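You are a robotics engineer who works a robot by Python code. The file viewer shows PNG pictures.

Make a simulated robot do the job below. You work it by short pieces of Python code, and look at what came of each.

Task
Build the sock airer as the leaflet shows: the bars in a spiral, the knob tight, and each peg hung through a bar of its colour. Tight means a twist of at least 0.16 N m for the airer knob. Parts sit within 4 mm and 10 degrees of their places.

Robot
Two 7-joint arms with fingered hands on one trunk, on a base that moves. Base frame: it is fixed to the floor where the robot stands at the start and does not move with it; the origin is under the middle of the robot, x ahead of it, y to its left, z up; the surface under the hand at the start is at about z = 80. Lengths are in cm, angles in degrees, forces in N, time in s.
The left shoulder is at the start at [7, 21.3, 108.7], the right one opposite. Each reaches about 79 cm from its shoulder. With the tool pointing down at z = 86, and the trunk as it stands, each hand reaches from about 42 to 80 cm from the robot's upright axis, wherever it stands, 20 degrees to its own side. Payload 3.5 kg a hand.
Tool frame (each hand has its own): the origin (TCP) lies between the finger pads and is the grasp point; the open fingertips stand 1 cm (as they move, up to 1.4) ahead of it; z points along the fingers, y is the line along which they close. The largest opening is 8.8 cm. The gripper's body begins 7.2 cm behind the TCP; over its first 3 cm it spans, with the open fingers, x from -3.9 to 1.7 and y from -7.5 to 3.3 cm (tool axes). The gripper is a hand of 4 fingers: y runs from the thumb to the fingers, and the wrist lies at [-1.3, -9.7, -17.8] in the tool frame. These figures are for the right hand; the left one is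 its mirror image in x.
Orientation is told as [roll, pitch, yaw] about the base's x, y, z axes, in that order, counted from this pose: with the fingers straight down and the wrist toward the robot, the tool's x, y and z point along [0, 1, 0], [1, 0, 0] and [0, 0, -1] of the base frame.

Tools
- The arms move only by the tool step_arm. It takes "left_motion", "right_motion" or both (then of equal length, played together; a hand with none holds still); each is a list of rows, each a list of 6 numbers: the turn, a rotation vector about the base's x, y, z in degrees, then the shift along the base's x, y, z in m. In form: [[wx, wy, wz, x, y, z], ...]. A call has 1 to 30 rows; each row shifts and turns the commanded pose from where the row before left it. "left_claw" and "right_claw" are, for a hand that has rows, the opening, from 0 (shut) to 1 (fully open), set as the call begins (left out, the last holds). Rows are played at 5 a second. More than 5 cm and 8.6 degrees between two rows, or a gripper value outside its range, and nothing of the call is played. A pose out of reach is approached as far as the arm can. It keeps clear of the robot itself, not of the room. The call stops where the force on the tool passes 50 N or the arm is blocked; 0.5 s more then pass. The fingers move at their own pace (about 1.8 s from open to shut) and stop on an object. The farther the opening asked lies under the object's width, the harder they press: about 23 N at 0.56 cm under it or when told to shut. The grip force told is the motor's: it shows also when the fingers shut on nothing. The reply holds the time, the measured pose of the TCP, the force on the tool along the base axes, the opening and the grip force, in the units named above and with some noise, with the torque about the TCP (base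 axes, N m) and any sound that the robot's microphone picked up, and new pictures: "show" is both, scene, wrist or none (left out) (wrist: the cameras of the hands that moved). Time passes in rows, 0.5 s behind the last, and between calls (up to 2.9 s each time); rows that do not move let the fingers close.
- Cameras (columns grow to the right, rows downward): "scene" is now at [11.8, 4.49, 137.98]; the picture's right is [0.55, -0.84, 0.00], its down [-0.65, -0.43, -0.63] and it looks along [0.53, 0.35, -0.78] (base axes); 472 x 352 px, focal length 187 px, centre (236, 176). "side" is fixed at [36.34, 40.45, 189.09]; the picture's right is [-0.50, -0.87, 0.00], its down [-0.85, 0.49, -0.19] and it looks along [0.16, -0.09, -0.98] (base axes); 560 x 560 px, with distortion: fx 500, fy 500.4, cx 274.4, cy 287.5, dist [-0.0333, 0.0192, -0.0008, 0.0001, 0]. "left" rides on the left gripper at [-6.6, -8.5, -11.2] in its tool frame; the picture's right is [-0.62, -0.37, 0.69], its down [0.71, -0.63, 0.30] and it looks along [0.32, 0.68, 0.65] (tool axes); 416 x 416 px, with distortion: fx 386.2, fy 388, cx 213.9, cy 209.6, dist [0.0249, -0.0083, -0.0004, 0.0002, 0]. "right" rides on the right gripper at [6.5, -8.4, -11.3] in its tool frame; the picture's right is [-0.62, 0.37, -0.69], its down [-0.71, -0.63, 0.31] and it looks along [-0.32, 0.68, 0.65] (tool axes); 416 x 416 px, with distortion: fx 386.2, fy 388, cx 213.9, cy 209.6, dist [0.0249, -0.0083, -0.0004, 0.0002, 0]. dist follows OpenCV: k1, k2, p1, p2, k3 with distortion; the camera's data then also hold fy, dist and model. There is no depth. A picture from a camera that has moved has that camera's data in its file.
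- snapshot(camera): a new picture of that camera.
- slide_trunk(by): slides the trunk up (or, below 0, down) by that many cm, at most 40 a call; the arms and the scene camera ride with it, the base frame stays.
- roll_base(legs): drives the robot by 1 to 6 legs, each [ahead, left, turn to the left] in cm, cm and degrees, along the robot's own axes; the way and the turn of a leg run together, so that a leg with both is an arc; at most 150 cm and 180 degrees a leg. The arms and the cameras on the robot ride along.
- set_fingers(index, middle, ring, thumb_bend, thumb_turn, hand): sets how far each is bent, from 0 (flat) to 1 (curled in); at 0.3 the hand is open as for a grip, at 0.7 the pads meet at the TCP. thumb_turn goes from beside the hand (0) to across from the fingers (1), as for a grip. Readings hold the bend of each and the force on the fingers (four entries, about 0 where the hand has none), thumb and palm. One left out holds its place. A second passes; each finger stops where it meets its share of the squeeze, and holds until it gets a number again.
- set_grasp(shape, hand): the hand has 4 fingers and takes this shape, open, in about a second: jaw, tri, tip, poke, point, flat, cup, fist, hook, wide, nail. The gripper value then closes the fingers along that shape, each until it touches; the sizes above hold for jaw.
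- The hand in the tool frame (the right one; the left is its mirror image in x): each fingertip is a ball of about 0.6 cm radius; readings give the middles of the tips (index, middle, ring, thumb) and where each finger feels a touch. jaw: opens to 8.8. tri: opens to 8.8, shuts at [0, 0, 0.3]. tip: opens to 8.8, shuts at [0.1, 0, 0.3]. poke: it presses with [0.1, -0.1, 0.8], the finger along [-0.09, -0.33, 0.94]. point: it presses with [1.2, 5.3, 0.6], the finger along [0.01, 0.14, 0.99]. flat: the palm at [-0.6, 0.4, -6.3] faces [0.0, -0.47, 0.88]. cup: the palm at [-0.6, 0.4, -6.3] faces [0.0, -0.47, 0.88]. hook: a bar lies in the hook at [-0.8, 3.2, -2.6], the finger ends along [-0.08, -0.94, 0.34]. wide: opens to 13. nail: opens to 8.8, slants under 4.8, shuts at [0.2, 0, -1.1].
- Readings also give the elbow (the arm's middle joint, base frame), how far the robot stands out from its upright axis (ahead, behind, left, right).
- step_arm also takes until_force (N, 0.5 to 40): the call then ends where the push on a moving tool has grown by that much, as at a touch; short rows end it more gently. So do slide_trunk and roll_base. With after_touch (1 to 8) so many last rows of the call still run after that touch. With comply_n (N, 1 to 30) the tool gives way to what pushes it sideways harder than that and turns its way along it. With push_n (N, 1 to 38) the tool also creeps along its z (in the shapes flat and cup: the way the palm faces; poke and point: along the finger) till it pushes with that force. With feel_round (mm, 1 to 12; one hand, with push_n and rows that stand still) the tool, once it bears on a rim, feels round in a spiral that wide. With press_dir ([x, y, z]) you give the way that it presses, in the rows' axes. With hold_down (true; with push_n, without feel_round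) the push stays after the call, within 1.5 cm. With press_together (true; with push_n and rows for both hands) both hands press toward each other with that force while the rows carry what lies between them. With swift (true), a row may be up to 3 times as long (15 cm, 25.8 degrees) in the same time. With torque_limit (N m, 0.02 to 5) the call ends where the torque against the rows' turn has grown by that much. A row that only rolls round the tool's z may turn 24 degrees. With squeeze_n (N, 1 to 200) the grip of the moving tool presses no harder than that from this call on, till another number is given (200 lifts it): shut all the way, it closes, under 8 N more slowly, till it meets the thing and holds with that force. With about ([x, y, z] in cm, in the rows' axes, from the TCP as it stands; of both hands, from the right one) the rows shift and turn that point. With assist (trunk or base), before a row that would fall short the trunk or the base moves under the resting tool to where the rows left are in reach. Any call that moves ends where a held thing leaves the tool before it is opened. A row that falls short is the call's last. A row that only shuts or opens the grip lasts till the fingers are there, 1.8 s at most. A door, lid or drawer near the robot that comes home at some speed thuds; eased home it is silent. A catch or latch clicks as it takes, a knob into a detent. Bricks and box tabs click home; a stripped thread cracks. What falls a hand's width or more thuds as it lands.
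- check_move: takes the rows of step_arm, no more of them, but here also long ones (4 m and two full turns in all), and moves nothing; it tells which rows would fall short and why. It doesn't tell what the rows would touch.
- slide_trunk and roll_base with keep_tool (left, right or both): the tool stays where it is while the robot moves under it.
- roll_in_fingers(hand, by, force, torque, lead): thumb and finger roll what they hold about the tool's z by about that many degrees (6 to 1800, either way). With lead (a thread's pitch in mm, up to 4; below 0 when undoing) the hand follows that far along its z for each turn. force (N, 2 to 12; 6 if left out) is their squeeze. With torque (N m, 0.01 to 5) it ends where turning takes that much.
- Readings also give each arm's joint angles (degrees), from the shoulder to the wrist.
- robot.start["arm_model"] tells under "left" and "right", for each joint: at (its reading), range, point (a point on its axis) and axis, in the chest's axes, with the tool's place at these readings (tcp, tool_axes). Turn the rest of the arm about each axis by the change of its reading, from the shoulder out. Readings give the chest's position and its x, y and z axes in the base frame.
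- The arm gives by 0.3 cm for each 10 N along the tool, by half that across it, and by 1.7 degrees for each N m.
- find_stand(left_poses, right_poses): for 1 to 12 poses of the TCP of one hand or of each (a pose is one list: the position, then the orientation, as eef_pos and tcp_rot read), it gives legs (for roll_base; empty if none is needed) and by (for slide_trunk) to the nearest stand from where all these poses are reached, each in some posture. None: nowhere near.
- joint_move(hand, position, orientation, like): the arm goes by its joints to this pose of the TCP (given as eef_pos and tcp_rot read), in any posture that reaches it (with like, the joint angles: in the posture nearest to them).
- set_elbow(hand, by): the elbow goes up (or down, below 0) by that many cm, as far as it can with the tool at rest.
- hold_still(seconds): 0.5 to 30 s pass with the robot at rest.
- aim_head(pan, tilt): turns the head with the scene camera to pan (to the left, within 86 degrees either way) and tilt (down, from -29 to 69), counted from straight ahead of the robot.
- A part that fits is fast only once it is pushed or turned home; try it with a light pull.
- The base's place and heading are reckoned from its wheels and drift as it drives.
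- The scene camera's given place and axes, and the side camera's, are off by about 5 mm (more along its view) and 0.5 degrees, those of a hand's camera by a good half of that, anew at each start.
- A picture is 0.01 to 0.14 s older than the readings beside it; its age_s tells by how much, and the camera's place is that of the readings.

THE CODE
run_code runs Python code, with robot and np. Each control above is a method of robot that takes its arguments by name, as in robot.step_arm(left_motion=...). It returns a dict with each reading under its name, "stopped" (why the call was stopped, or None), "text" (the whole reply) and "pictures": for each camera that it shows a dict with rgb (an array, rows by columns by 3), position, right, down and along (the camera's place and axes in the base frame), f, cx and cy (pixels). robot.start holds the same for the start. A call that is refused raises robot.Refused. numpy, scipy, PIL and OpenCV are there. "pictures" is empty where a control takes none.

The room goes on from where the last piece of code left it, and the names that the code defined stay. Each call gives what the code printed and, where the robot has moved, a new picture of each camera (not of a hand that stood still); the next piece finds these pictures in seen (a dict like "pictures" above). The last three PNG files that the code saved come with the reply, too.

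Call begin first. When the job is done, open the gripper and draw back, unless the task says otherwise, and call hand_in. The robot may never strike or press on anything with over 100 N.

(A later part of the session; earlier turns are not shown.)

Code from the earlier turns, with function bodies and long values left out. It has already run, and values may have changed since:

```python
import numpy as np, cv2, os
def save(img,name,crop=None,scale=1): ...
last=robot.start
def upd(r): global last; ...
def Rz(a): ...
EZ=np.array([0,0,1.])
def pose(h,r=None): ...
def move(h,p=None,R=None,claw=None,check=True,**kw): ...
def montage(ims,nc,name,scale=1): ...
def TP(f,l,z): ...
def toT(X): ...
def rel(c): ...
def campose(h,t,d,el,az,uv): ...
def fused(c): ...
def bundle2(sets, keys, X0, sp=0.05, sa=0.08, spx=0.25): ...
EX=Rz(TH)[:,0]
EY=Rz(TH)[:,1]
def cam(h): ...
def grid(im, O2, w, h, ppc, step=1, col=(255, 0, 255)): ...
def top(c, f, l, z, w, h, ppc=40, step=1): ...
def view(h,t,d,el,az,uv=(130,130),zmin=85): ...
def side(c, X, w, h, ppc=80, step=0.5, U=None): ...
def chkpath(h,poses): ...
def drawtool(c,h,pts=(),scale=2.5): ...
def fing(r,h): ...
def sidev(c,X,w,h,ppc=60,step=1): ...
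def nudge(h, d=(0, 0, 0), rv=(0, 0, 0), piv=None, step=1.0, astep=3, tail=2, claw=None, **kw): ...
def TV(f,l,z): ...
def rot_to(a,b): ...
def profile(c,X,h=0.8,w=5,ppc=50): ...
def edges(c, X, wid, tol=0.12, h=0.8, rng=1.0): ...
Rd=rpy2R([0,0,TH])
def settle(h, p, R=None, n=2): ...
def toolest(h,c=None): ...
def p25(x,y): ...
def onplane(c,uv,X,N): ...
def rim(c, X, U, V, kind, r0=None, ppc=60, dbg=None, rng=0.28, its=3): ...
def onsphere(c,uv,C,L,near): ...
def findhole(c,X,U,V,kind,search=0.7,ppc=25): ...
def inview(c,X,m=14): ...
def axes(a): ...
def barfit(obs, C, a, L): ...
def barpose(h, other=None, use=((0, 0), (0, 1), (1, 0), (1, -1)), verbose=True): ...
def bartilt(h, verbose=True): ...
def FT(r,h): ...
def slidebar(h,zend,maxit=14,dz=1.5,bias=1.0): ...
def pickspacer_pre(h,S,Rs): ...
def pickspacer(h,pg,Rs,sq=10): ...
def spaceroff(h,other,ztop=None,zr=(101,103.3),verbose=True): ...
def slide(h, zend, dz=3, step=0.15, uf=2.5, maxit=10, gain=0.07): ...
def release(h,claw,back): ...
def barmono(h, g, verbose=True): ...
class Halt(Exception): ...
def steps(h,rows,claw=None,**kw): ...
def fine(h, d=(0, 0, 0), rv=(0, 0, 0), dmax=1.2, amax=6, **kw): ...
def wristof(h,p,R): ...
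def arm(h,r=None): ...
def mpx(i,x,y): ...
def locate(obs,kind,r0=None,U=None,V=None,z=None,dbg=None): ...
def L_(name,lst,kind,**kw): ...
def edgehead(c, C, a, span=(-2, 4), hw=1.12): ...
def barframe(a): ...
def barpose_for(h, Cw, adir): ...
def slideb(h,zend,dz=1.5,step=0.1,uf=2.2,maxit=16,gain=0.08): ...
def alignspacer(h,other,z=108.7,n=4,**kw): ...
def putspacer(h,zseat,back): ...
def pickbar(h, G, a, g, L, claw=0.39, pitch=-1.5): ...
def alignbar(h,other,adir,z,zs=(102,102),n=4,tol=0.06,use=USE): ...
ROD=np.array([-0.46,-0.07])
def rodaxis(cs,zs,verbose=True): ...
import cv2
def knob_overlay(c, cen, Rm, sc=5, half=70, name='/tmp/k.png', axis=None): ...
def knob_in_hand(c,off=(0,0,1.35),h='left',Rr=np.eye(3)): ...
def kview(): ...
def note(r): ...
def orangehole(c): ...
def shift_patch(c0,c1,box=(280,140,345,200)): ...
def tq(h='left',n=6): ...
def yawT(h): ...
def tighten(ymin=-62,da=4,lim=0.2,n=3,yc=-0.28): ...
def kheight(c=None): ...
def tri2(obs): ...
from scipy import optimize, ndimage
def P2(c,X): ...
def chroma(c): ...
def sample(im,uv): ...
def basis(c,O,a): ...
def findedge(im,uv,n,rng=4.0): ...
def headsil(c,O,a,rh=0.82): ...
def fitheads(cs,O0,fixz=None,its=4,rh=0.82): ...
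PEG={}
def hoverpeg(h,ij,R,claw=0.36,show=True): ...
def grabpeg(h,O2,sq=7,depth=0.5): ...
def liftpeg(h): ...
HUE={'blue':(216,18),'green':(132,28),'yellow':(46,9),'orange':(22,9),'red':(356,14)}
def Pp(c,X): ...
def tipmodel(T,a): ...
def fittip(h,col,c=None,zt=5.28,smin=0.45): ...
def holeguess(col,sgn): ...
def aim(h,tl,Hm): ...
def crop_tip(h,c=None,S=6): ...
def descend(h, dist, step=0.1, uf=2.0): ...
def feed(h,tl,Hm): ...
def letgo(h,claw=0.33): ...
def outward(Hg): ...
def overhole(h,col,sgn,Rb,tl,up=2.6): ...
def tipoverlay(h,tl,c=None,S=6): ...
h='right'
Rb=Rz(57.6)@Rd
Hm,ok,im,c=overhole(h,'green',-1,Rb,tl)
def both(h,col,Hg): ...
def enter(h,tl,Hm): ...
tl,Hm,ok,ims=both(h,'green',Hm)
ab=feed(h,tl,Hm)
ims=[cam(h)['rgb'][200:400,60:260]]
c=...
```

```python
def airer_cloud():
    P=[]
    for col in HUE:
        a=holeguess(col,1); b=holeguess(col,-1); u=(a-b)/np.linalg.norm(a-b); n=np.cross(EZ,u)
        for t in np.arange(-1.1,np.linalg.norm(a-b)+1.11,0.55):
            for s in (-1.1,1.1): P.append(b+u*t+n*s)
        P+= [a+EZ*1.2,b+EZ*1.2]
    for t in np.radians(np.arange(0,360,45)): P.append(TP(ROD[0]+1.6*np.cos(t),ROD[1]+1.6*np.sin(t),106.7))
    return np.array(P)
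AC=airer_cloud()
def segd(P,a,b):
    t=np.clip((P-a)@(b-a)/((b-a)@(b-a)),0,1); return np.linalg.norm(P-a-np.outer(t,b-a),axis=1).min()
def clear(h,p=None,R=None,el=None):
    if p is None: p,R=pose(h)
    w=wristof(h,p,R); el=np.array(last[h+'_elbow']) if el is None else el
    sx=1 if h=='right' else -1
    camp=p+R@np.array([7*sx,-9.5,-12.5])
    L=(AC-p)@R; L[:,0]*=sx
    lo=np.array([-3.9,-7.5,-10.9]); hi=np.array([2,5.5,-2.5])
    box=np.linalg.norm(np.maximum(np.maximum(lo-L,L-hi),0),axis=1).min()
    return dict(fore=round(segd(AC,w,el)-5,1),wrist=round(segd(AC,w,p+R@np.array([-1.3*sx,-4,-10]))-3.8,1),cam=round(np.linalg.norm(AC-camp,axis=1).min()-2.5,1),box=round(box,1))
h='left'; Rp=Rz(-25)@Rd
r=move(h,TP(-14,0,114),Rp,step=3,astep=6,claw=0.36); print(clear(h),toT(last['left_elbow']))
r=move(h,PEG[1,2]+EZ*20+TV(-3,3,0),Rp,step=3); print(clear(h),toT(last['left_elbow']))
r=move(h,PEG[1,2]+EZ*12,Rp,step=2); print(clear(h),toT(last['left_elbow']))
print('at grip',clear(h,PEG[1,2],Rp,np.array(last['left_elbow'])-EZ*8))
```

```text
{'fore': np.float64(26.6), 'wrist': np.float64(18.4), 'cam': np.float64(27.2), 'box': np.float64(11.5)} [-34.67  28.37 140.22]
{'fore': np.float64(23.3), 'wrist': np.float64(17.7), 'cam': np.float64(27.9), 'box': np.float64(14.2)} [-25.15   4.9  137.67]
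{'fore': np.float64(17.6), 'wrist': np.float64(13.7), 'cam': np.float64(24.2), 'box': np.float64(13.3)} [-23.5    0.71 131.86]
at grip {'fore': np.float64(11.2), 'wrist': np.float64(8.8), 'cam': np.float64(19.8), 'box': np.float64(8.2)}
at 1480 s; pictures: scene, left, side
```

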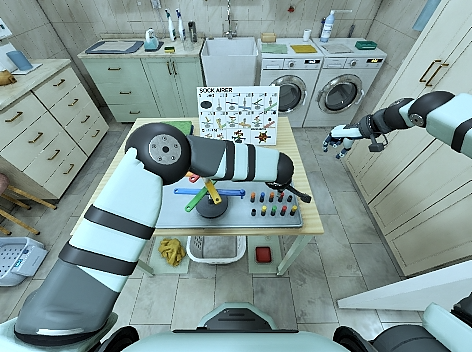

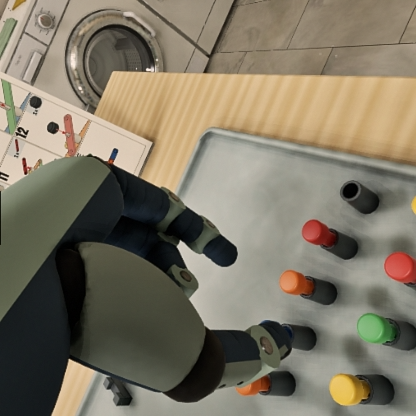

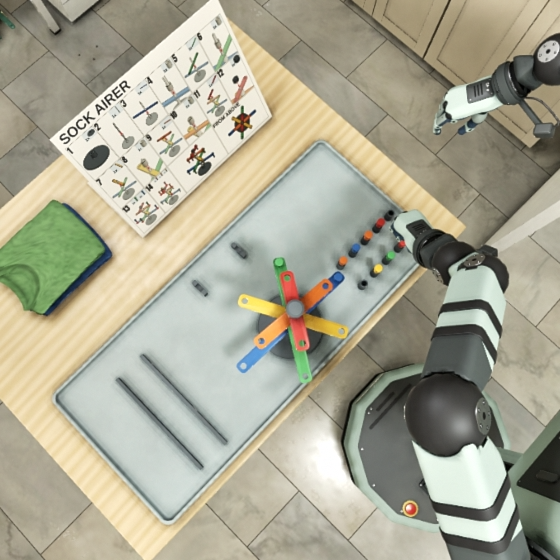

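```python
O2,im,c=hoverpeg(h,(1,2),Rp)
print(clear(h))
if np.linalg.norm(O2-PEG[1,2])<0.4:
    r=grabpeg(h,O2); r=liftpeg(h)
    r=nudge(h,TV(0,0,8),step=1.5,tail=3)
    tl,res,im0=fittip(h,'green'); print(tl,res)
    montage([cv2.resize(np.array(im),(540,540)),im0],2,'/tmp/k.png')
else: save(im,'/tmp/k.png')
Hg=holeguess('green',1)
for y in (30,40,50):
    Rb=Rz(y)@Rd
    print(y,chkpath(h,[(TP(-10,-20,115),Rp),(TP(-14,4,115),Rz(0)@Rd),(Hg+outward(Hg)*2+EZ*18,Rb),(Hg+EZ*9.5,Rb),(Hg+EZ*1.2,Rb)]).split('\n')[0][:200],[clear(h,Hg+EZ*z,Rb,TP(-35,15,135)) for z in (1.2,5,9.5)])
```

```text
peg [ -5.69 -25.72  86.05] res 0.22 tool [ -5.62 -25.83  87.96] cmd [ -5.58 -25.89  85.83]
{'fore': np.float64(12.3), 'wrist': np.float64(9.9), 'cam': np.float64(20.7), 'box': np.float64(8.3)}
tips [[-0.12, 1.12, 0.31], [0.65, -0.2, -4.91], [2.12, -0.42, -5.51], [-0.06, -1.37, 0.15]] ff [6.0, 0.0, 0.1, 0.0, 6.0, 0.1] gap 1.43 gf 7.1 {'left_touch': [[0.01, 0.73, 0.23], None, None, [-0.07, -0.95, 0.19]]}
F [-0.1  -0.03  0.2 ] tool [ -5.54 -25.75  85.87]
tips [[-0.12, 1.12, 0.31], [0.65, -0.2, -4.91], [2.12, -0.42, -5.51], [-0.06, -1.37, 0.15]] ff [5.9, 0.0, 0.0, 0.0, 6.0, 0.0] gap 1.43 gf 7.1 {'left_touch': [[-0.09, 0.57, 0.33], None, None, [0.0, -0.99, 0.2]]}
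[-0.03 -0.26  5.28] [-0.46  0.85]
30 every row is in reach [{'fore': np.float64(9.7), 'wrist': np.float64(3.8), 'cam': np.float64(8.2), 'box': np.float64(1.3)}, {'fore': np.float64(12.1), 'wrist': np.float64(4.9), 'cam': np.float64(10.3), 'box': np.float64(1.3)}, {'fore': np.float64(15.5), 'wrist': np.float64(7.8), 'cam': np.float64(13.1), 'box': np.float64(1.8)}]
40 every row is in reach [{'fore': np.float64(9.2), 'wrist': np.float64(3.4), 'cam': np.float64(7.3), 'box': np.float64(1.8)}, {'fore': np.float64(11.7), 'wrist': np.float64(4.5), 'cam': np.float64(9.6), 'box': np.float64(1.8)}, {'fore': np.float64(15.1), 'wrist': np.float64(7.5), 'cam': np.float64(12.3), 'box': np.float64(2.2)}]
50 every row is in reach [{'fore': np.float64(8.6), 'wrist': np.float64(2.9), 'cam': np.float64(6.7), 'box': np.float64(2.2)}, {'fore': np.float64(11.2), 'wrist': np.float64(4.2), 'cam': np.float64(8.6), 'box': np.float64(2.2)}, {'fore': np.float64(14.7), 'wrist': np.float64(7.2), 'cam': np.float64(11.0), 'box': np.float64(2.5)}]
at 1495 s; pictures: scene, left, side, k.png
```

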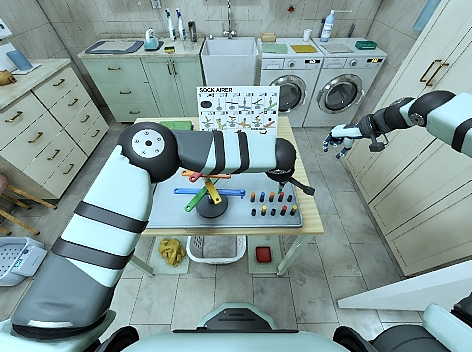

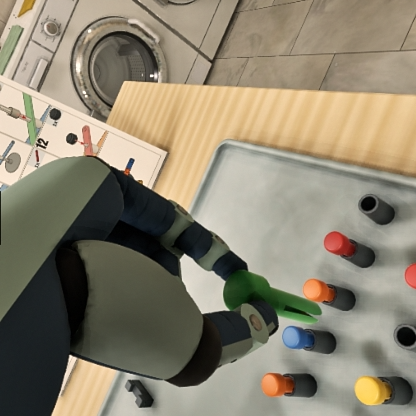

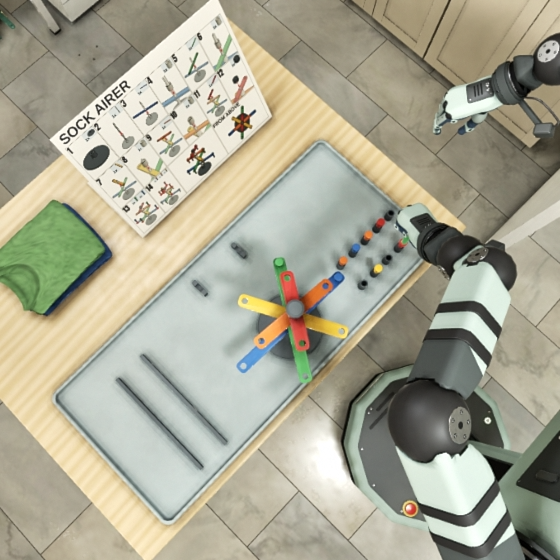

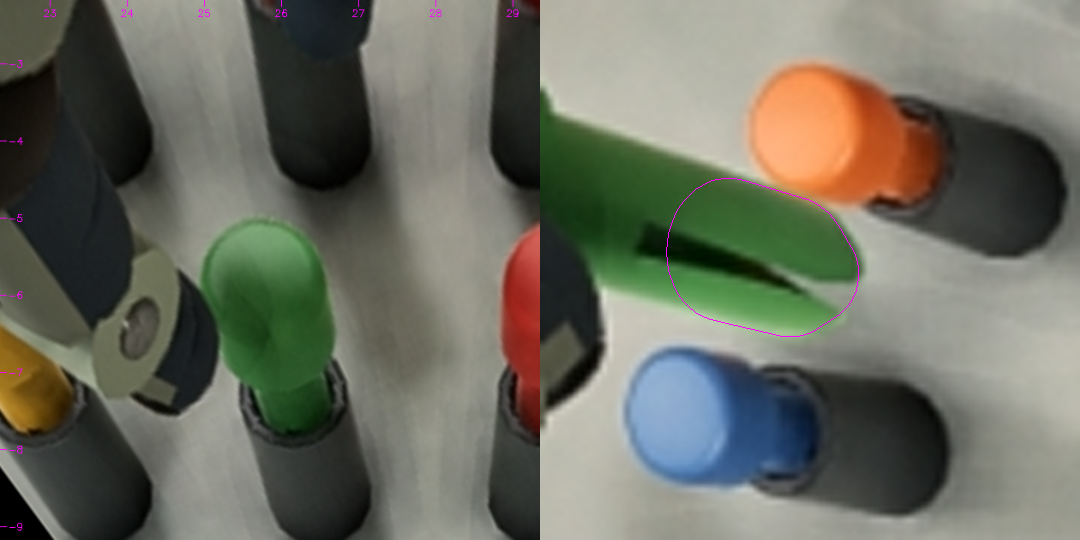

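```python
def both(h,col,Hg):
    c=cam(h)
    tl,res,im0=fittip(h,col,c)
    o=rim(c,Hg,EX,EY,'round',0.6); print('tip',np.round(tl,2),res,'hole',np.round(toT(o[0]),2),'guess',np.round(toT(Hg),2),'r',round(o[1],3),'rms',round(o[3],3))
    im=np.array(top(c,toT(Hg)[0],toT(Hg)[1],Hg[2],6,6,ppc=90)).copy()
    d=o[0]-Hg; cv2.circle(im,(int(270-90*(d@EY)),int(270-90*(d@EX))),int(90*o[1]),(255,0,255),1)
    ok=np.linalg.norm(d)<0.55 and 0.54<o[1]<0.68 and o[3]<0.03 and abs(res[0])<0.8 and res[1]<1.0 and np.hypot(tl[0],tl[1]+0.15)<0.6
    return tl,o[0],ok,[im0,im]
Rb=Rz(48)@Rd
r=move(h,TP(-10,-20,115),Rp,step=2.5)
r=move(h,TP(-14,4,115),Rz(0)@Rd,step=2.5,astep=5)
r=move(h,Hg+outward(Hg)*2+EZ*18,Rb,step=2,astep=5); print(clear(h))
r=move(h,Hg+outward(Hg)*1+EZ*12,Rb,step=1.2,until_force=5); print(clear(h))
r=move(h,Hg+EZ*4.3-Rb@tl,Rb,step=1.0,until_force=4,tail=4); print(clear(h))
tl,Hm,ok,ims=both(h,'green',Hg)
print(ok); montage(ims,2,'/tmp/k.png')
```

```text
{'fore': np.float64(22.6), 'wrist': np.float64(15.1), 'cam': np.float64(18.4), 'box': np.float64(10.0)}
{'fore': np.float64(17.3), 'wrist': np.float64(9.8), 'cam': np.float64(13.4), 'box': np.float64(4.9)}
{'fore': np.float64(14.6), 'wrist': np.float64(7.2), 'cam': np.float64(11.1), 'box': np.float64(2.4)}
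tip [-1.21 -1.43  5.28] [0.76 2.99] hole [-9.77  6.01 93.55] guess [-9.92  5.93 93.55] r 0.608 rms 0.005
False
at 1507 s; pictures: scene, left, side, k.png
```

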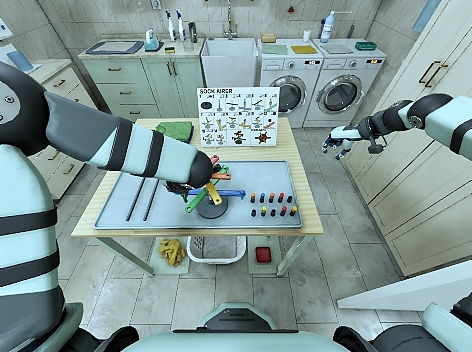

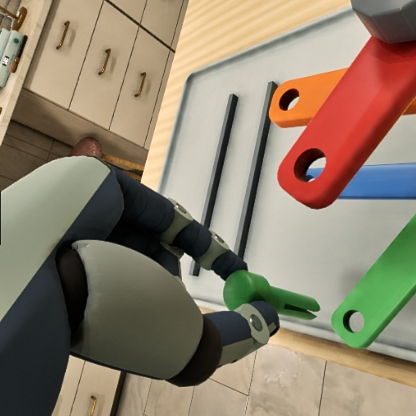

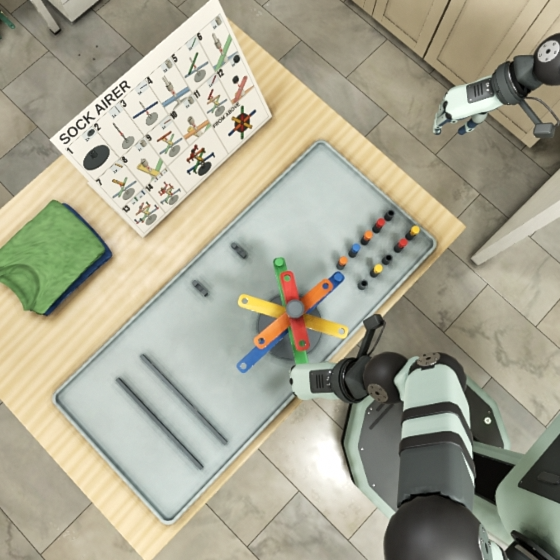

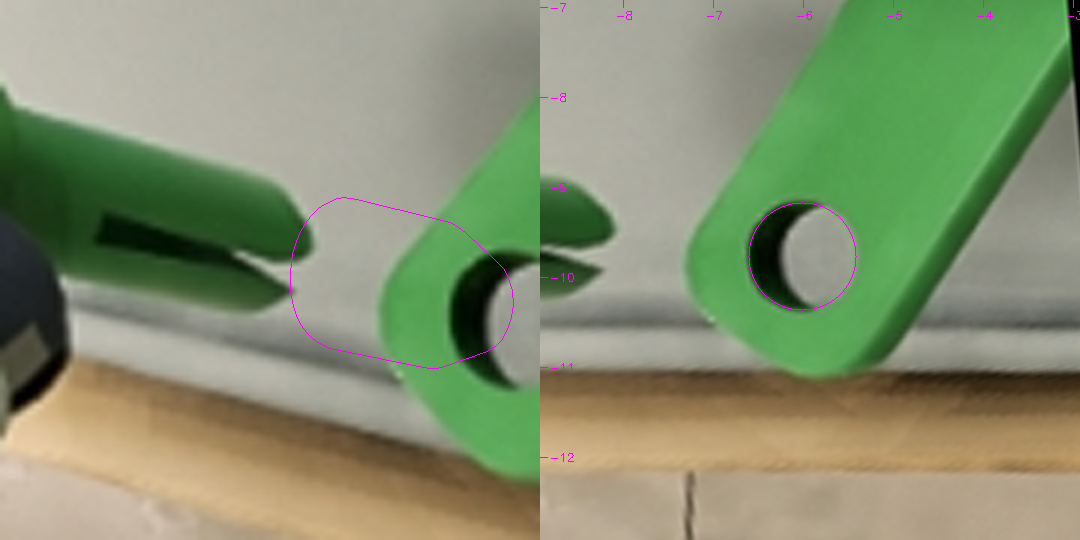

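```python
def fittip(h,col,c=None,zt=5.28,smin=0.45):
    c=c or cam(h); p,R=toolest(h)
    Hd=p+R@np.array([0.0,-0.15,0.25]); T=p+R@np.array([0,-0.25,zt])
    S=4; q=Pp(c,T)[0]; x0,y0=int(q[0])-45,int(q[1])-45
    crop=cv2.resize(c['rgb'][y0:y0+90,x0:x0+90],None,fx=S,fy=S,interpolation=cv2.INTER_CUBIC)
    hsv=cv2.cvtColor(crop.astype(np.float32)/255,cv2.COLOR_RGB2HSV)
    dh=np.abs((hsv[...,0]-HUE[col][0]+180)%360-180)
    ch=(crop.max(-1).astype(float)-crop.min(-1))*(dh<HUE[col][1])*(hsv[...,1]>smin*0.6)
    yy,xx=np.mgrid[:90*S,:90*S]; U=(xx+0.5)/S-0.5+x0; V=(yy+0.5)/S-0.5+y0
    for it in range(3):
        a=Hd-T; a/=np.linalg.norm(a)
        q=Pp(c,T)[0]; q1=Pp(c,T+a*1.3)[0]; e=(q-q1)/np.linalg.norm(q-q1); n=np.array([-e[1],e[0]])
        al=(U-q1[0])*e[0]+(V-q1[1])*e[1]; ac=(U-q1[0])*n[0]+(V-q1[1])*n[1]; L=np.linalg.norm(q-q1)
        mg=[8,4,3][it]
        roi=(al>0)&(al<L+7+mg)&(np.abs(ac)<11+mg)
        core=(al>0)&(al<L*0.7)&(np.abs(ac)<7)
        lev=np.percentile(ch[core],60)
        m=((ch>0.42*lev)&roi).astype(np.uint8); m=cv2.morphologyEx(m,cv2.MORPH_OPEN,np.ones((3,3),np.uint8))
        nl,lab=cv2.connectedComponents(m); keep=[k for k in range(1,nl) if ((lab==k)&core).sum()>20]
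        m=np.isin(lab,keep)
        pts=np.stack([U[m],V[m]],1)
        th=np.radians(np.arange(-90,91,10)); N=np.outer(np.cos(th),e)+np.outer(np.sin(th),n)
        ho=(pts@N.T).max(0); M=Pp(c,tipmodel(T,a)); hm=(M@N.T).max(0)
        J=np.stack([Pp(c,T+0.05*R[:,k])[0]-q for k in (0,1)],1)/0.05
        A=N@J; b=ho-hm
        x=optimize.least_squares(lambda x:A@x-b,np.zeros(2),loss='soft_l1',f_scale=0.4).x
        T=T+R[:,:2]@x
    res=b-A@x
    a=Hd-T; a/=np.linalg.norm(a)
    im=cv2.resize(crop,None,fx=1.5,fy=1.5,interpolation=cv2.INTER_CUBIC)
    hull=cv2.convexHull((((Pp(c,tipmodel(T,a))-[x0,y0])+0.5)*S*1.5).astype(np.int32))
    cv2.polylines(im,[hull],True,(255,0,255),1)
    return R.T@(T-p),np.round([res.mean(),res.std()],2),im
tl,Hm,ok,ims=both(h,'green',Hg)
if ok:
    went,F,i2=enter(h,tl,Hm); ims+=i2; print(clear(h))
montage(ims,4,'/tmp/k.png',0.8)
```

```text
tip [-0.11 -0.02  5.28] [-0.31  0.57] hole [-9.76  6.01 93.55] guess [-9.92  5.93 93.55] r 0.608 rms 0.005
  off [ 0.04 -0.1  -0.5 ]
  went 1.27 of 1.2 F [-0.12  0.06 -0.05] [] gap 1.4
{'fore': np.float64(10.9), 'wrist': np.float64(4.0), 'cam': np.float64(8.8), 'box': np.float64(2.1)}
at 1515 s; pictures: scene, left, side, k.png
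```

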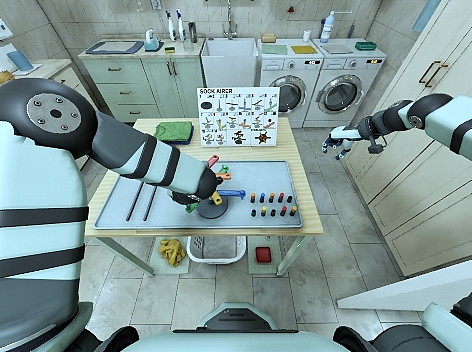

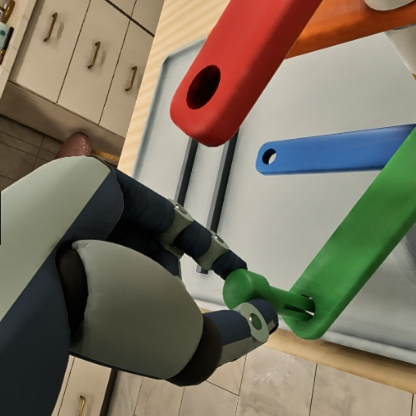

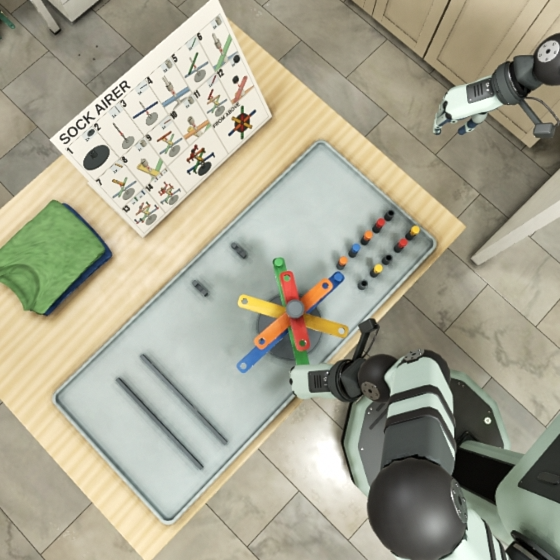

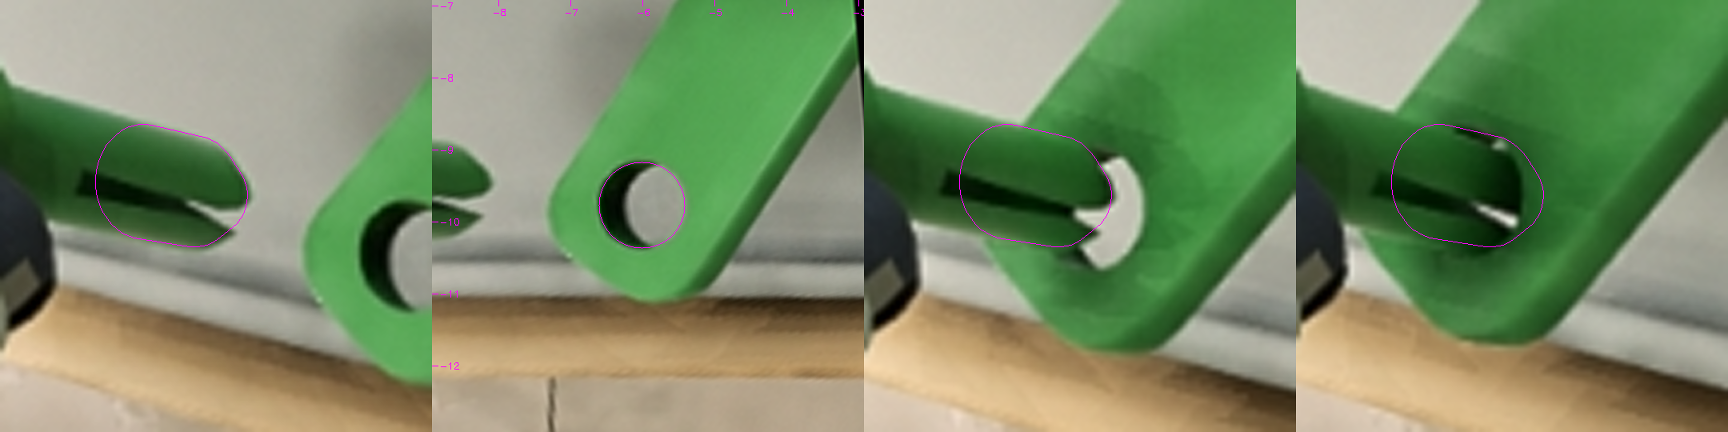

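```python
ab=feed(h,tl,Hm)
ims=[cam(h)['rgb'][200:400,170:370]]
if ab<1.45:
    letgo(h); c=cam(h); ims.append(c['rgb'][200:400,170:370])
    r=nudge(h,outward(Hm)*3+EZ*6,step=1.5)
    r=move(h,TP(-14,6,114),Rz(20)@Rd,step=2.5,astep=6)
    Rp=Rz(-12)@Rd
    print('at grip',clear(h,PEG[0,1],Rp,TP(-20,2,124)))
    r=move(h,TP(-8,-18,114),Rp,step=3,astep=6,claw=0.36)
    r=move(h,PEG[0,1]+EZ*16,Rp,step=2); print(clear(h),toT(last['left_elbow']))
    print('at grip',clear(h,PEG[0,1],Rp,np.array(last['left_elbow'])-EZ*10))
montage(ims,2,'/tmp/k.png',3)
```

```text
fed [] above 1.37 F [-0.27 -0.01  0.08]
  open [] 3.05
at grip {'fore': np.float64(7.0), 'wrist': np.float64(4.5), 'cam': np.float64(14.6), 'box': np.float64(3.1)}
move left err [ 0.25 -0.03 -0.31] 0.2 stopped None
{'fore': np.float64(17.0), 'wrist': np.float64(11.8), 'cam': np.float64(21.3), 'box': np.float64(9.1)} [-24.75  -0.35 134.23]
at grip {'fore': np.float64(7.2), 'wrist': np.float64(4.5), 'cam': np.float64(14.6), 'box': np.float64(3.1)}
at 1531 s; pictures: scene, left, side, k.png
```

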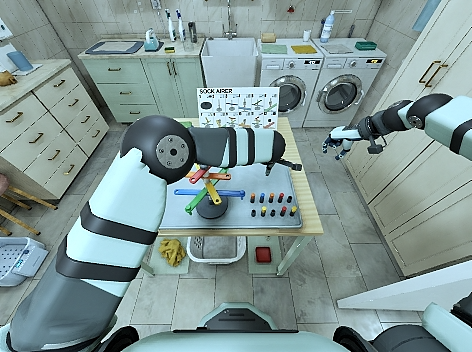

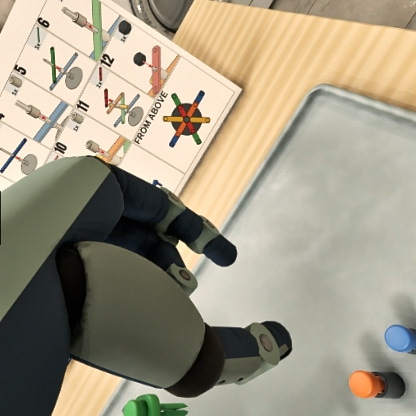

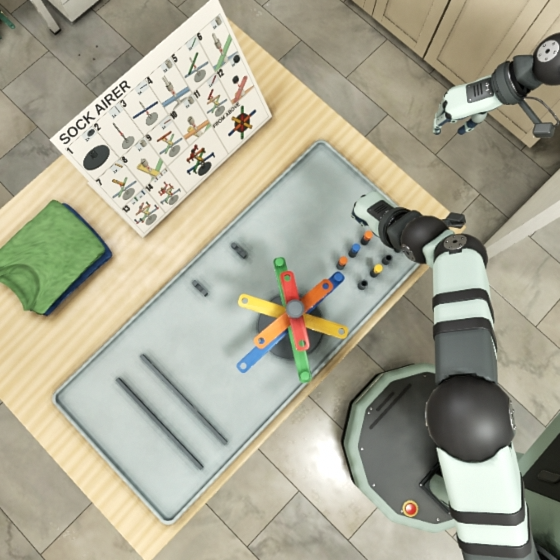

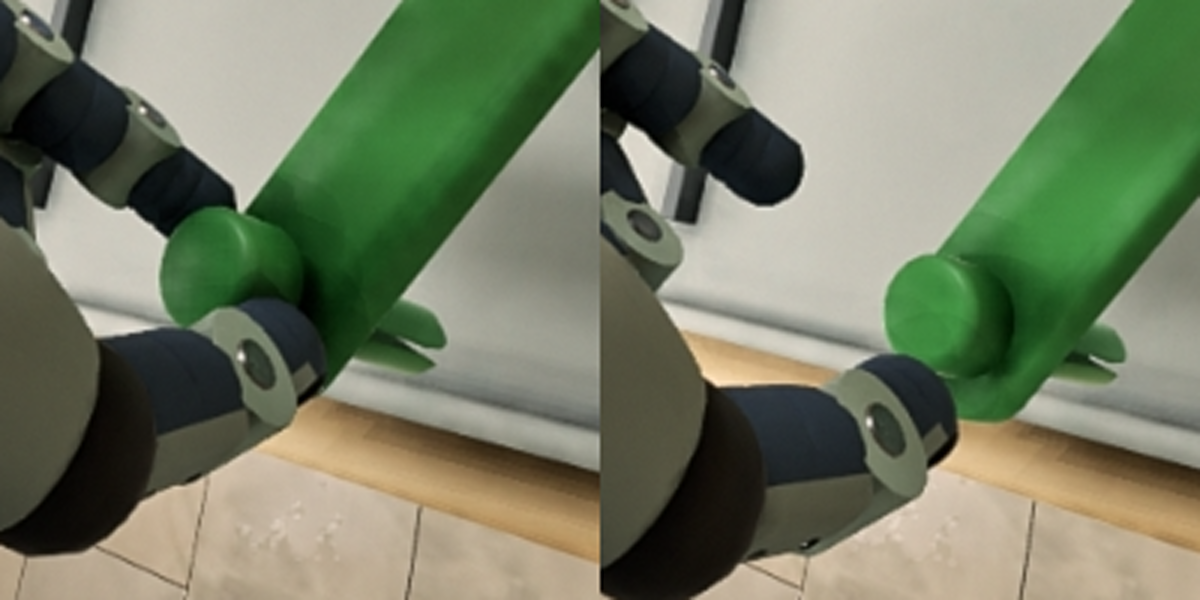

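```python
O2,im,c=hoverpeg(h,(0,1),Rp)
print(clear(h))
if np.linalg.norm(O2-PEG[0,1])<0.4:
    r=grabpeg(h,O2); r=liftpeg(h)
    r=nudge(h,TV(0,0,8),step=1.5,tail=3)
    tl,res,im0=fittip(h,'blue'); print(tl,res)
    montage([cv2.resize(np.array(im),(540,540)),im0],2,'/tmp/k.png')
else: save(im,'/tmp/k.png')
Hg=holeguess('blue',1)
for y in (0,-10,-20):
    Rb=Rz(y)@Rd
    print(y,chkpath(h,[(TP(-6,-18,115),Rp),(TP(-10,12,115),Rz(-10)@Rd),(Hg+outward(Hg)*3+EZ*22,Rb),(Hg+EZ*9.5,Rb),(Hg+EZ*1.2,Rb)]).split('\n')[0][:200],[{k:float(v) for k,v in clear(h,Hg+EZ*z,Rb,TP(-30,25,130)).items()} for z in (1.2,5,9.5)])
```

```text
peg [  0.96 -21.72  86.05] res 0.15 tool [  1.09 -21.74  88.05] cmd [  0.94 -21.88  85.83]
{'fore': np.float64(7.6), 'wrist': np.float64(5.9), 'cam': np.float64(15.6), 'box': np.float64(3.0)}
tips [[-0.05, 1.22, 0.41], [0.61, -0.06, -4.95], [2.12, -0.42, -5.48], [-0.01, -1.17, 0.31]] ff [6.3, 0.1, 0.0, 0.0, 8.0, 0.0] gap 0.88 gf 7.6 {'left_touch': [[-0.15, 0.85, 0.28], None, None, [0.03, -0.81, 0.43]]}
F [-1.35  0.45  0.18] tool [  1.02 -21.73  85.87]
tips [[-0.09, 1.31, 0.52], [0.61, -0.06, -4.95], [2.09, -0.3, -5.52], [-0.05, -1.18, 0.25]] ff [6.9, 0.0, 0.0, 0.0, 6.9, 0.0] gap 0.96 gf 7.0 {'left_touch': [[-0.07, 0.85, 0.31], None, None, [-0.05, -0.83, 0.21]]}
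[-0.08 -0.06  5.28] [-0.37  0.63]
0 every row is in reach [{'fore': 6.5, 'wrist': 2.7, 'cam': 1.6, 'box': 2.5}, {'fore': 8.5, 'wrist': 3.9, 'cam': 2.6, 'box': 2.6}, {'fore': 11.7, 'wrist': 7.0, 'cam': 5.7, 'box': 2.9}]
-10 every row is in reach [{'fore': 7.8, 'wrist': 3.2, 'cam': 3.3, 'box': 2.5}, {'fore': 9.6, 'wrist': 4.4, 'cam': 4.1, 'box': 2.5}, {'fore': 12.6, 'wrist': 7.3, 'cam': 7.0, 'box': 2.7}]
-20 every row is in reach [{'fore': 9.1, 'wrist': 3.7, 'cam': 5.1, 'box': 2.1}, {'fore': 10.7, 'wrist': 4.8, 'cam': 5.7, 'box': 2.1}, {'fore': 13.5, 'wrist': 7.6, 'cam': 8.3, 'box': 2.4}]
at 1547 s; pictures: scene, left, side, k.png
```

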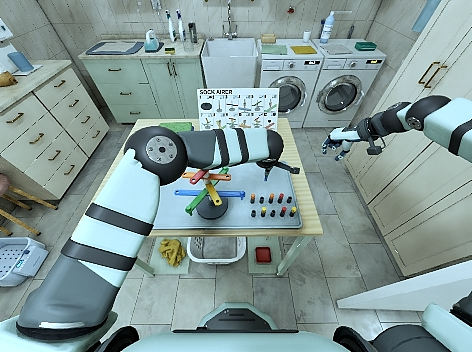

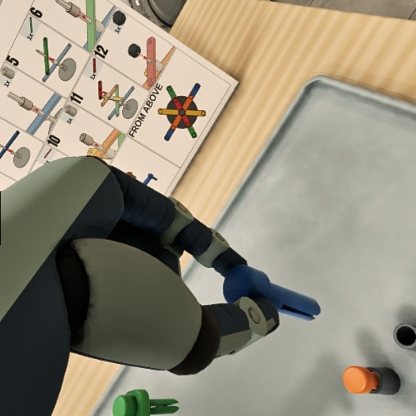

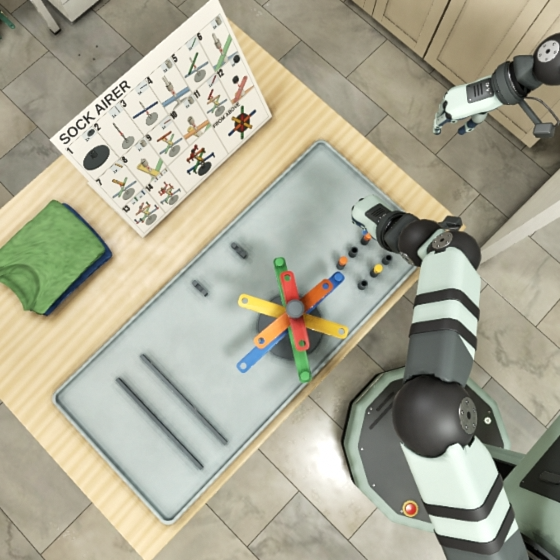

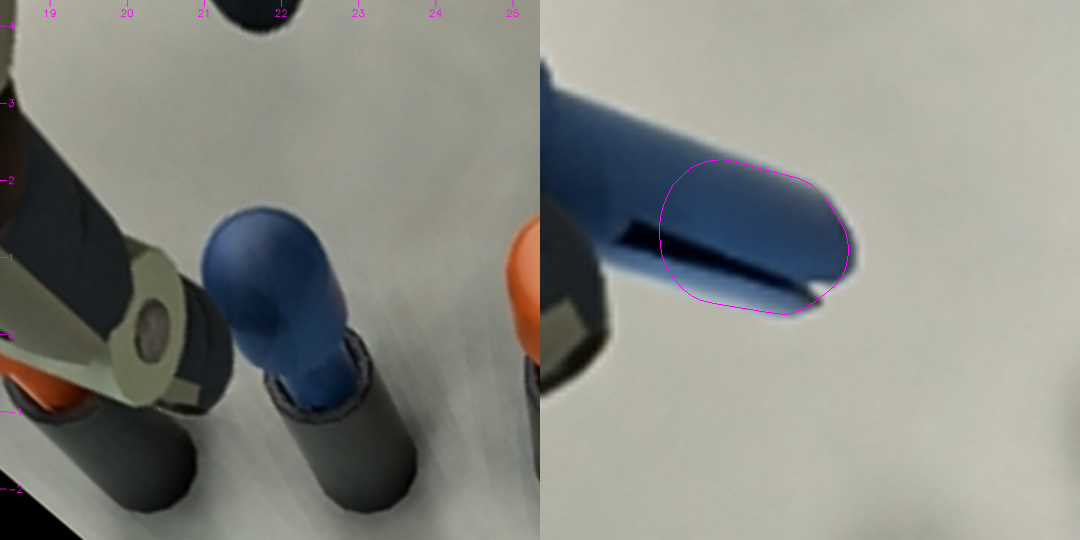

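```python
def cl(h): return {k:float(v) for k,v in clear(h).items()}
Rb=Rz(-14)@Rd
r=move(h,TP(-6,-18,115.5),Rp,step=2.5)
r=move(h,TP(-10,12,115.5),Rz(-10)@Rd,step=2.5,astep=5)
r=move(h,Hg+outward(Hg)*3+EZ*22,Rb,step=2,astep=5); print(cl(h))
r=move(h,Hg+outward(Hg)*1.5+EZ*12,Rb,step=1.5,until_force=5); print(cl(h))
r=move(h,Hg+EZ*4.3-Rb@tl,Rb,step=1.0,until_force=4,tail=4); print(cl(h))
tl,Hm,ok,ims=both(h,'blue',Hg)
print(ok)
if ok:
    went,F,i2=enter(h,tl,Hm); ims+=i2; print(cl(h))
montage(ims,4,'/tmp/k.png',0.8)
```

```text
{'fore': 24.4, 'wrist': 18.5, 'cam': 18.8, 'box': 13.9}
{'fore': 15.7, 'wrist': 10.1, 'cam': 9.9, 'box': 5.3}
{'fore': 13.1, 'wrist': 7.6, 'cam': 7.7, 'box': 2.7}
tip [0.05 0.02 5.28] [-0.22  0.42] hole [ 0.18 12.85 89.97] guess [ 0.08 12.92 89.97] r 0.614 rms 0.004
True
  off [ 0.1  -0.09 -0.2 ]
  went 1.01 of 1.2 F [-0.11  0.04 -0.06] [] gap 1.16
{'fore': 9.6, 'wrist': 4.1, 'cam': 4.3, 'box': 2.2}
at 1569 s; pictures: scene, left, side, k.png
```

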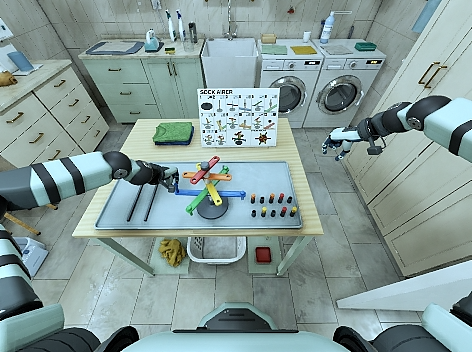

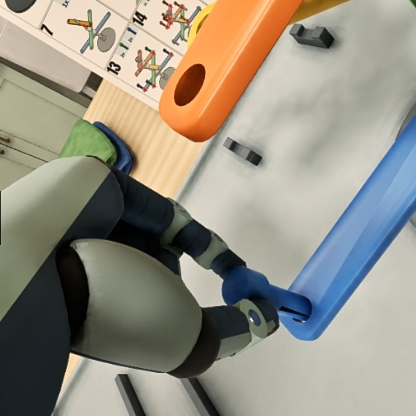

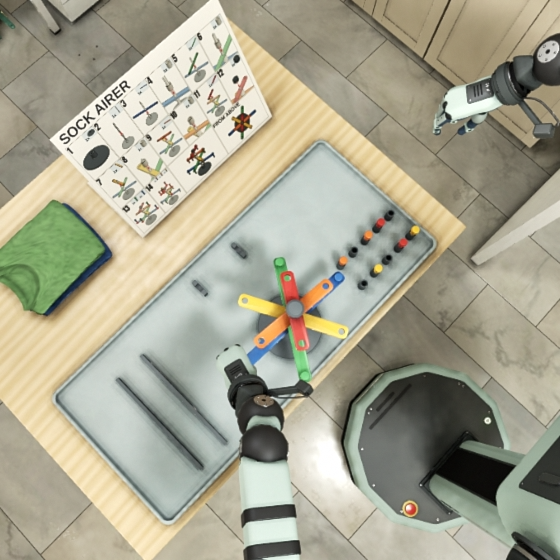

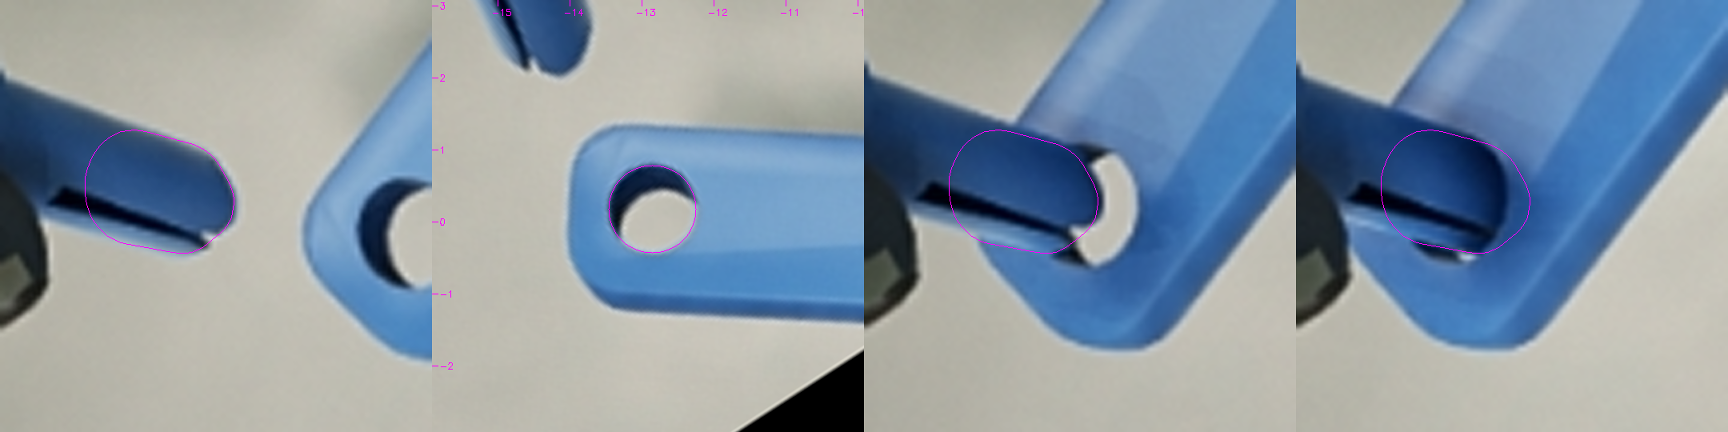

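```python
ab=feed(h,tl,Hm)
ims=[cam(h)['rgb'][200:400,170:370]]
if ab<1.45:
    letgo(h); c=cam(h); ims.append(c['rgb'][200:400,170:370])
    r=nudge(h,outward(Hm)*3+EZ*6,step=1.5)
    r=move(h,TP(-6,17,113),Rb,step=2.5,astep=6)
    Rp=Rz(-15)@Rd
    r=move(h,TP(-12,0,114),Rp,step=3,astep=6,claw=0.36)
    r=move(h,TP(-9,-19,113),Rp,step=3,astep=6)
    r=move(h,PEG[1,1]+EZ*16,Rp,step=2); print(cl(h),toT(last['left_elbow']))
    print('at grip',clear(h,PEG[1,1],Rp,np.array(last['left_elbow'])-EZ*10))
montage(ims,2,'/tmp/k.png',3)
```

```text
fed [] above 1.2 F [ 0.12  0.84 -0.27]
  open [] 2.85
{'fore': 19.8, 'wrist': 13.4, 'cam': 24.1, 'box': 10.3} [-23.25   3.52 134.35]
at grip {'fore': np.float64(9.7), 'wrist': np.float64(7.0), 'cam': np.float64(18.2), 'box': np.float64(4.5)}
at 1586 s; pictures: scene, left, side, k.png
```

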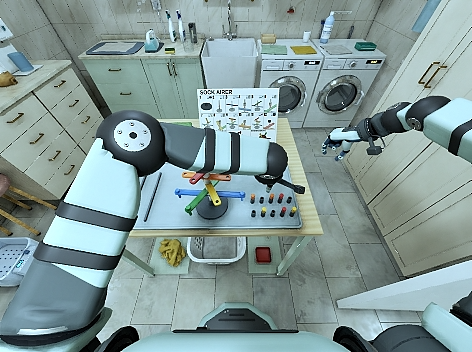

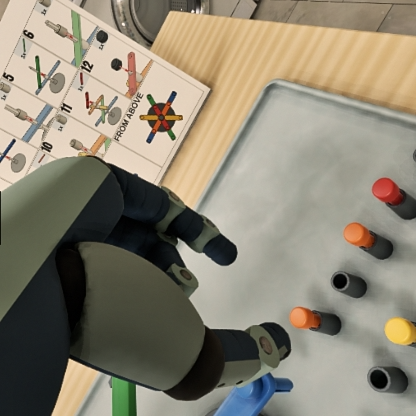

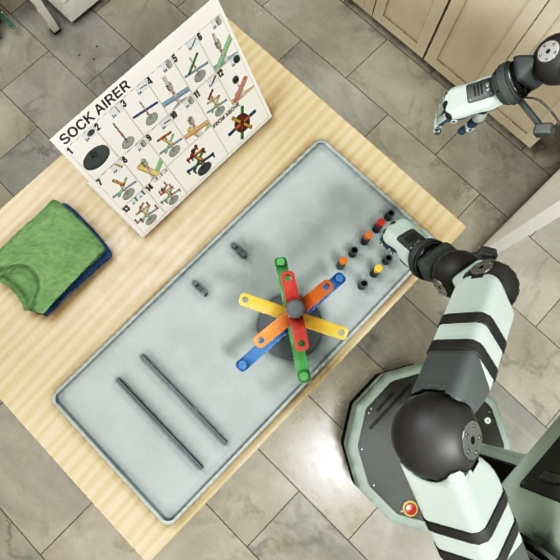

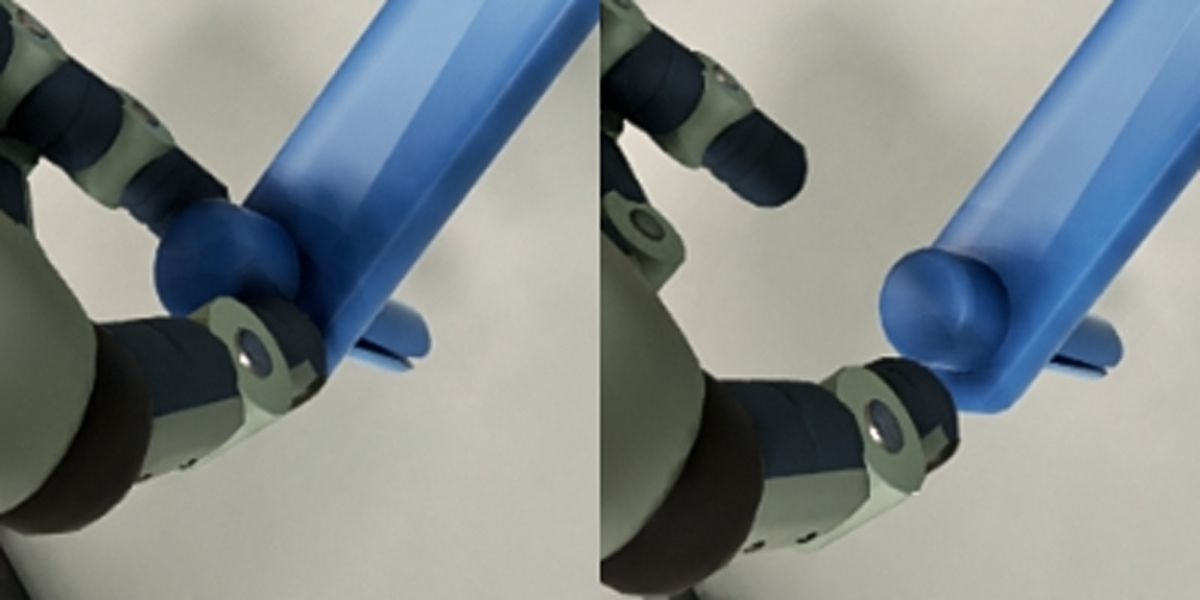

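```python
def findrim(c,Hg):
    tg=np.cross(EZ,outward(Hg)); best=None
    for s in (0,-0.25,0.25,-0.5,0.5):
        try: o=rim(c,Hg+tg*s,EX,EY,'round',0.6)
        except Exception: continue
        sc=o[3]+abs(o[1]-0.61)
        if best is None or sc<best[0]: best=(sc,o)
        if sc<0.02: break
    return best[1]
def both(h,col,Hg):
    c=cam(h)
    tl,res,im0=fittip(h,col,c)
    o=findrim(c,Hg); print('tip',np.round(tl,2),res,'hole',np.round(toT(o[0]),2),'guess',np.round(toT(Hg),2),'r',round(o[1],3),'rms',round(o[3],3))
    im=np.array(top(c,toT(Hg)[0],toT(Hg)[1],Hg[2],6,6,ppc=90)).copy()
    d=o[0]-Hg; cv2.circle(im,(int(270-90*(d@EY)),int(270-90*(d@EX))),int(90*o[1]),(255,0,255),1)
    ok=np.linalg.norm(d)<0.7 and 0.57<o[1]<0.65 and o[3]<0.025 and abs(res[0])<0.8 and res[1]<1.0 and np.hypot(tl[0],tl[1]+0.15)<0.6
    return tl,o[0],ok,[im0,im]
def headc(h):
    T=[]
    for i in range(2):
        r=robot.hold_still(seconds=0.5); upd(r); t=r[h+'_touch']
        if t[0] is not None and t[3] is not None: T.append((np.array(t[0])+np.array(t[3]))/2)
    return np.mean(T,0) if T else np.array([0,-0.15,0.25])
def feed(h,tl,Hm):
    hc=headc(h)
    p,R=toolest(h)
    dz=Hm[2]+1.22-p[2]; assert -4.2<dz<-2,dz
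    d=Hm-(p+R@np.array([hc[0]*0.5,hc[1],0.8])); d[2]=0
    n=np.linalg.norm(d)
    if n>0.35: d*=0.35/n
    r=nudge(h,d*0.85+EZ*dz,step=0.2,until_force=2.5,tail=3)
    print('  hc',np.round(hc,2),'lat',np.round([d@EX,d@EY],2),'fed',[l for l in note(r) if 'joints allow' not in l],'above',round(toolest(h)[0][2]-Hm[2],2),'F',FT(r,h)); 
    return toolest(h)[0][2]-Hm[2]
def fetch(h,ij,Rp,col,up=8):
    O2,im,c=hoverpeg(h,ij,Rp)
    print(cl(h))
    assert np.linalg.norm(O2-PEG[ij])<0.4
    r=grabpeg(h,O2); r=liftpeg(h)
    r=nudge(h,TV(0,0,up),step=1.5,tail=3)
    tl,res,im0=fittip(h,col); print(tl,res)
    return tl,[cv2.resize(np.array(im),(540,540)),im0]
tl,ims=fetch(h,(1,1),Rp,'yellow'); montage(ims,2,'/tmp/k.png')
Hg=holeguess('yellow',1)
for y in (-50,-62):
    Rb=Rz(y)@Rd
    print(y,chkpath(h,[(TP(-6,-18,115),Rp),(TP(-2,6,115),Rz(-40)@Rd),(Hg+outward(Hg)*1+EZ*17,Rb),(Hg+EZ*9.5,Rb),(Hg+EZ*1.2,Rb)]).split('\n')[0][:200],[{k:float(v) for k,v in clear(h,Hg+EZ*z,Rb,TP(-22,25,130)).items()} for z in (1.2,5,9.5)])
```

```text
peg [ -5.47 -21.65  86.05] res 0.3 tool [ -5.45 -21.89  88.2 ] cmd [ -5.57 -21.88  85.83]
{'fore': 11.0, 'wrist': 8.3, 'cam': 19.1, 'box': 4.6}
tips [[-0.1, 1.12, 0.37], [0.67, -0.26, -4.94], [2.12, -0.36, -5.54], [-0.04, -1.28, 0.24]] ff [6.1, 0.1, 0.0, 0.0, 6.8, 0.0] gap 1.34 gf 7.5 {'left_touch': [[-0.03, 0.8, 0.35], None, None, [-0.04, -0.93, 0.29]]}
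F [-0.61  0.49 -0.13] tool [ -5.43 -21.72  85.72]
tips [[-0.17, 1.11, 0.36], [0.67, -0.26, -4.94], [2.12, -0.36, -5.54], [-0.12, -1.36, 0.29]] ff [6.4, 0.0, 0.0, 0.0, 6.3, 0.1] gap 1.18 gf 7.6 {'left_touch': [[-0.11, 0.73, 0.32], None, None, [-0.23, -0.83, 0.27]]}
[-0.11 -0.16  5.28] [-0.81  1.69]
-50 every row is in reach [{'fore': 9.8, 'wrist': 5.3, 'cam': 4.4, 'box': 0.7}, {'fore': 12.5, 'wrist': 6.8, 'cam': 7.6, 'box': 3.4}, {'fore': 16.1, 'wrist': 9.7, 'cam': 11.5, 'box': 6.1}]
-62 every row is in reach [{'fore': 11.0, 'wrist': 5.9, 'cam': 6.1, 'box': 2.2}, {'fore': 13.5, 'wrist': 7.4, 'cam': 8.9, 'box': 3.1}, {'fore': 16.9, 'wrist': 10.2, 'cam': 12.4, 'box': 5.7}]
at 1602 s; pictures: scene, left, side, k.png
```

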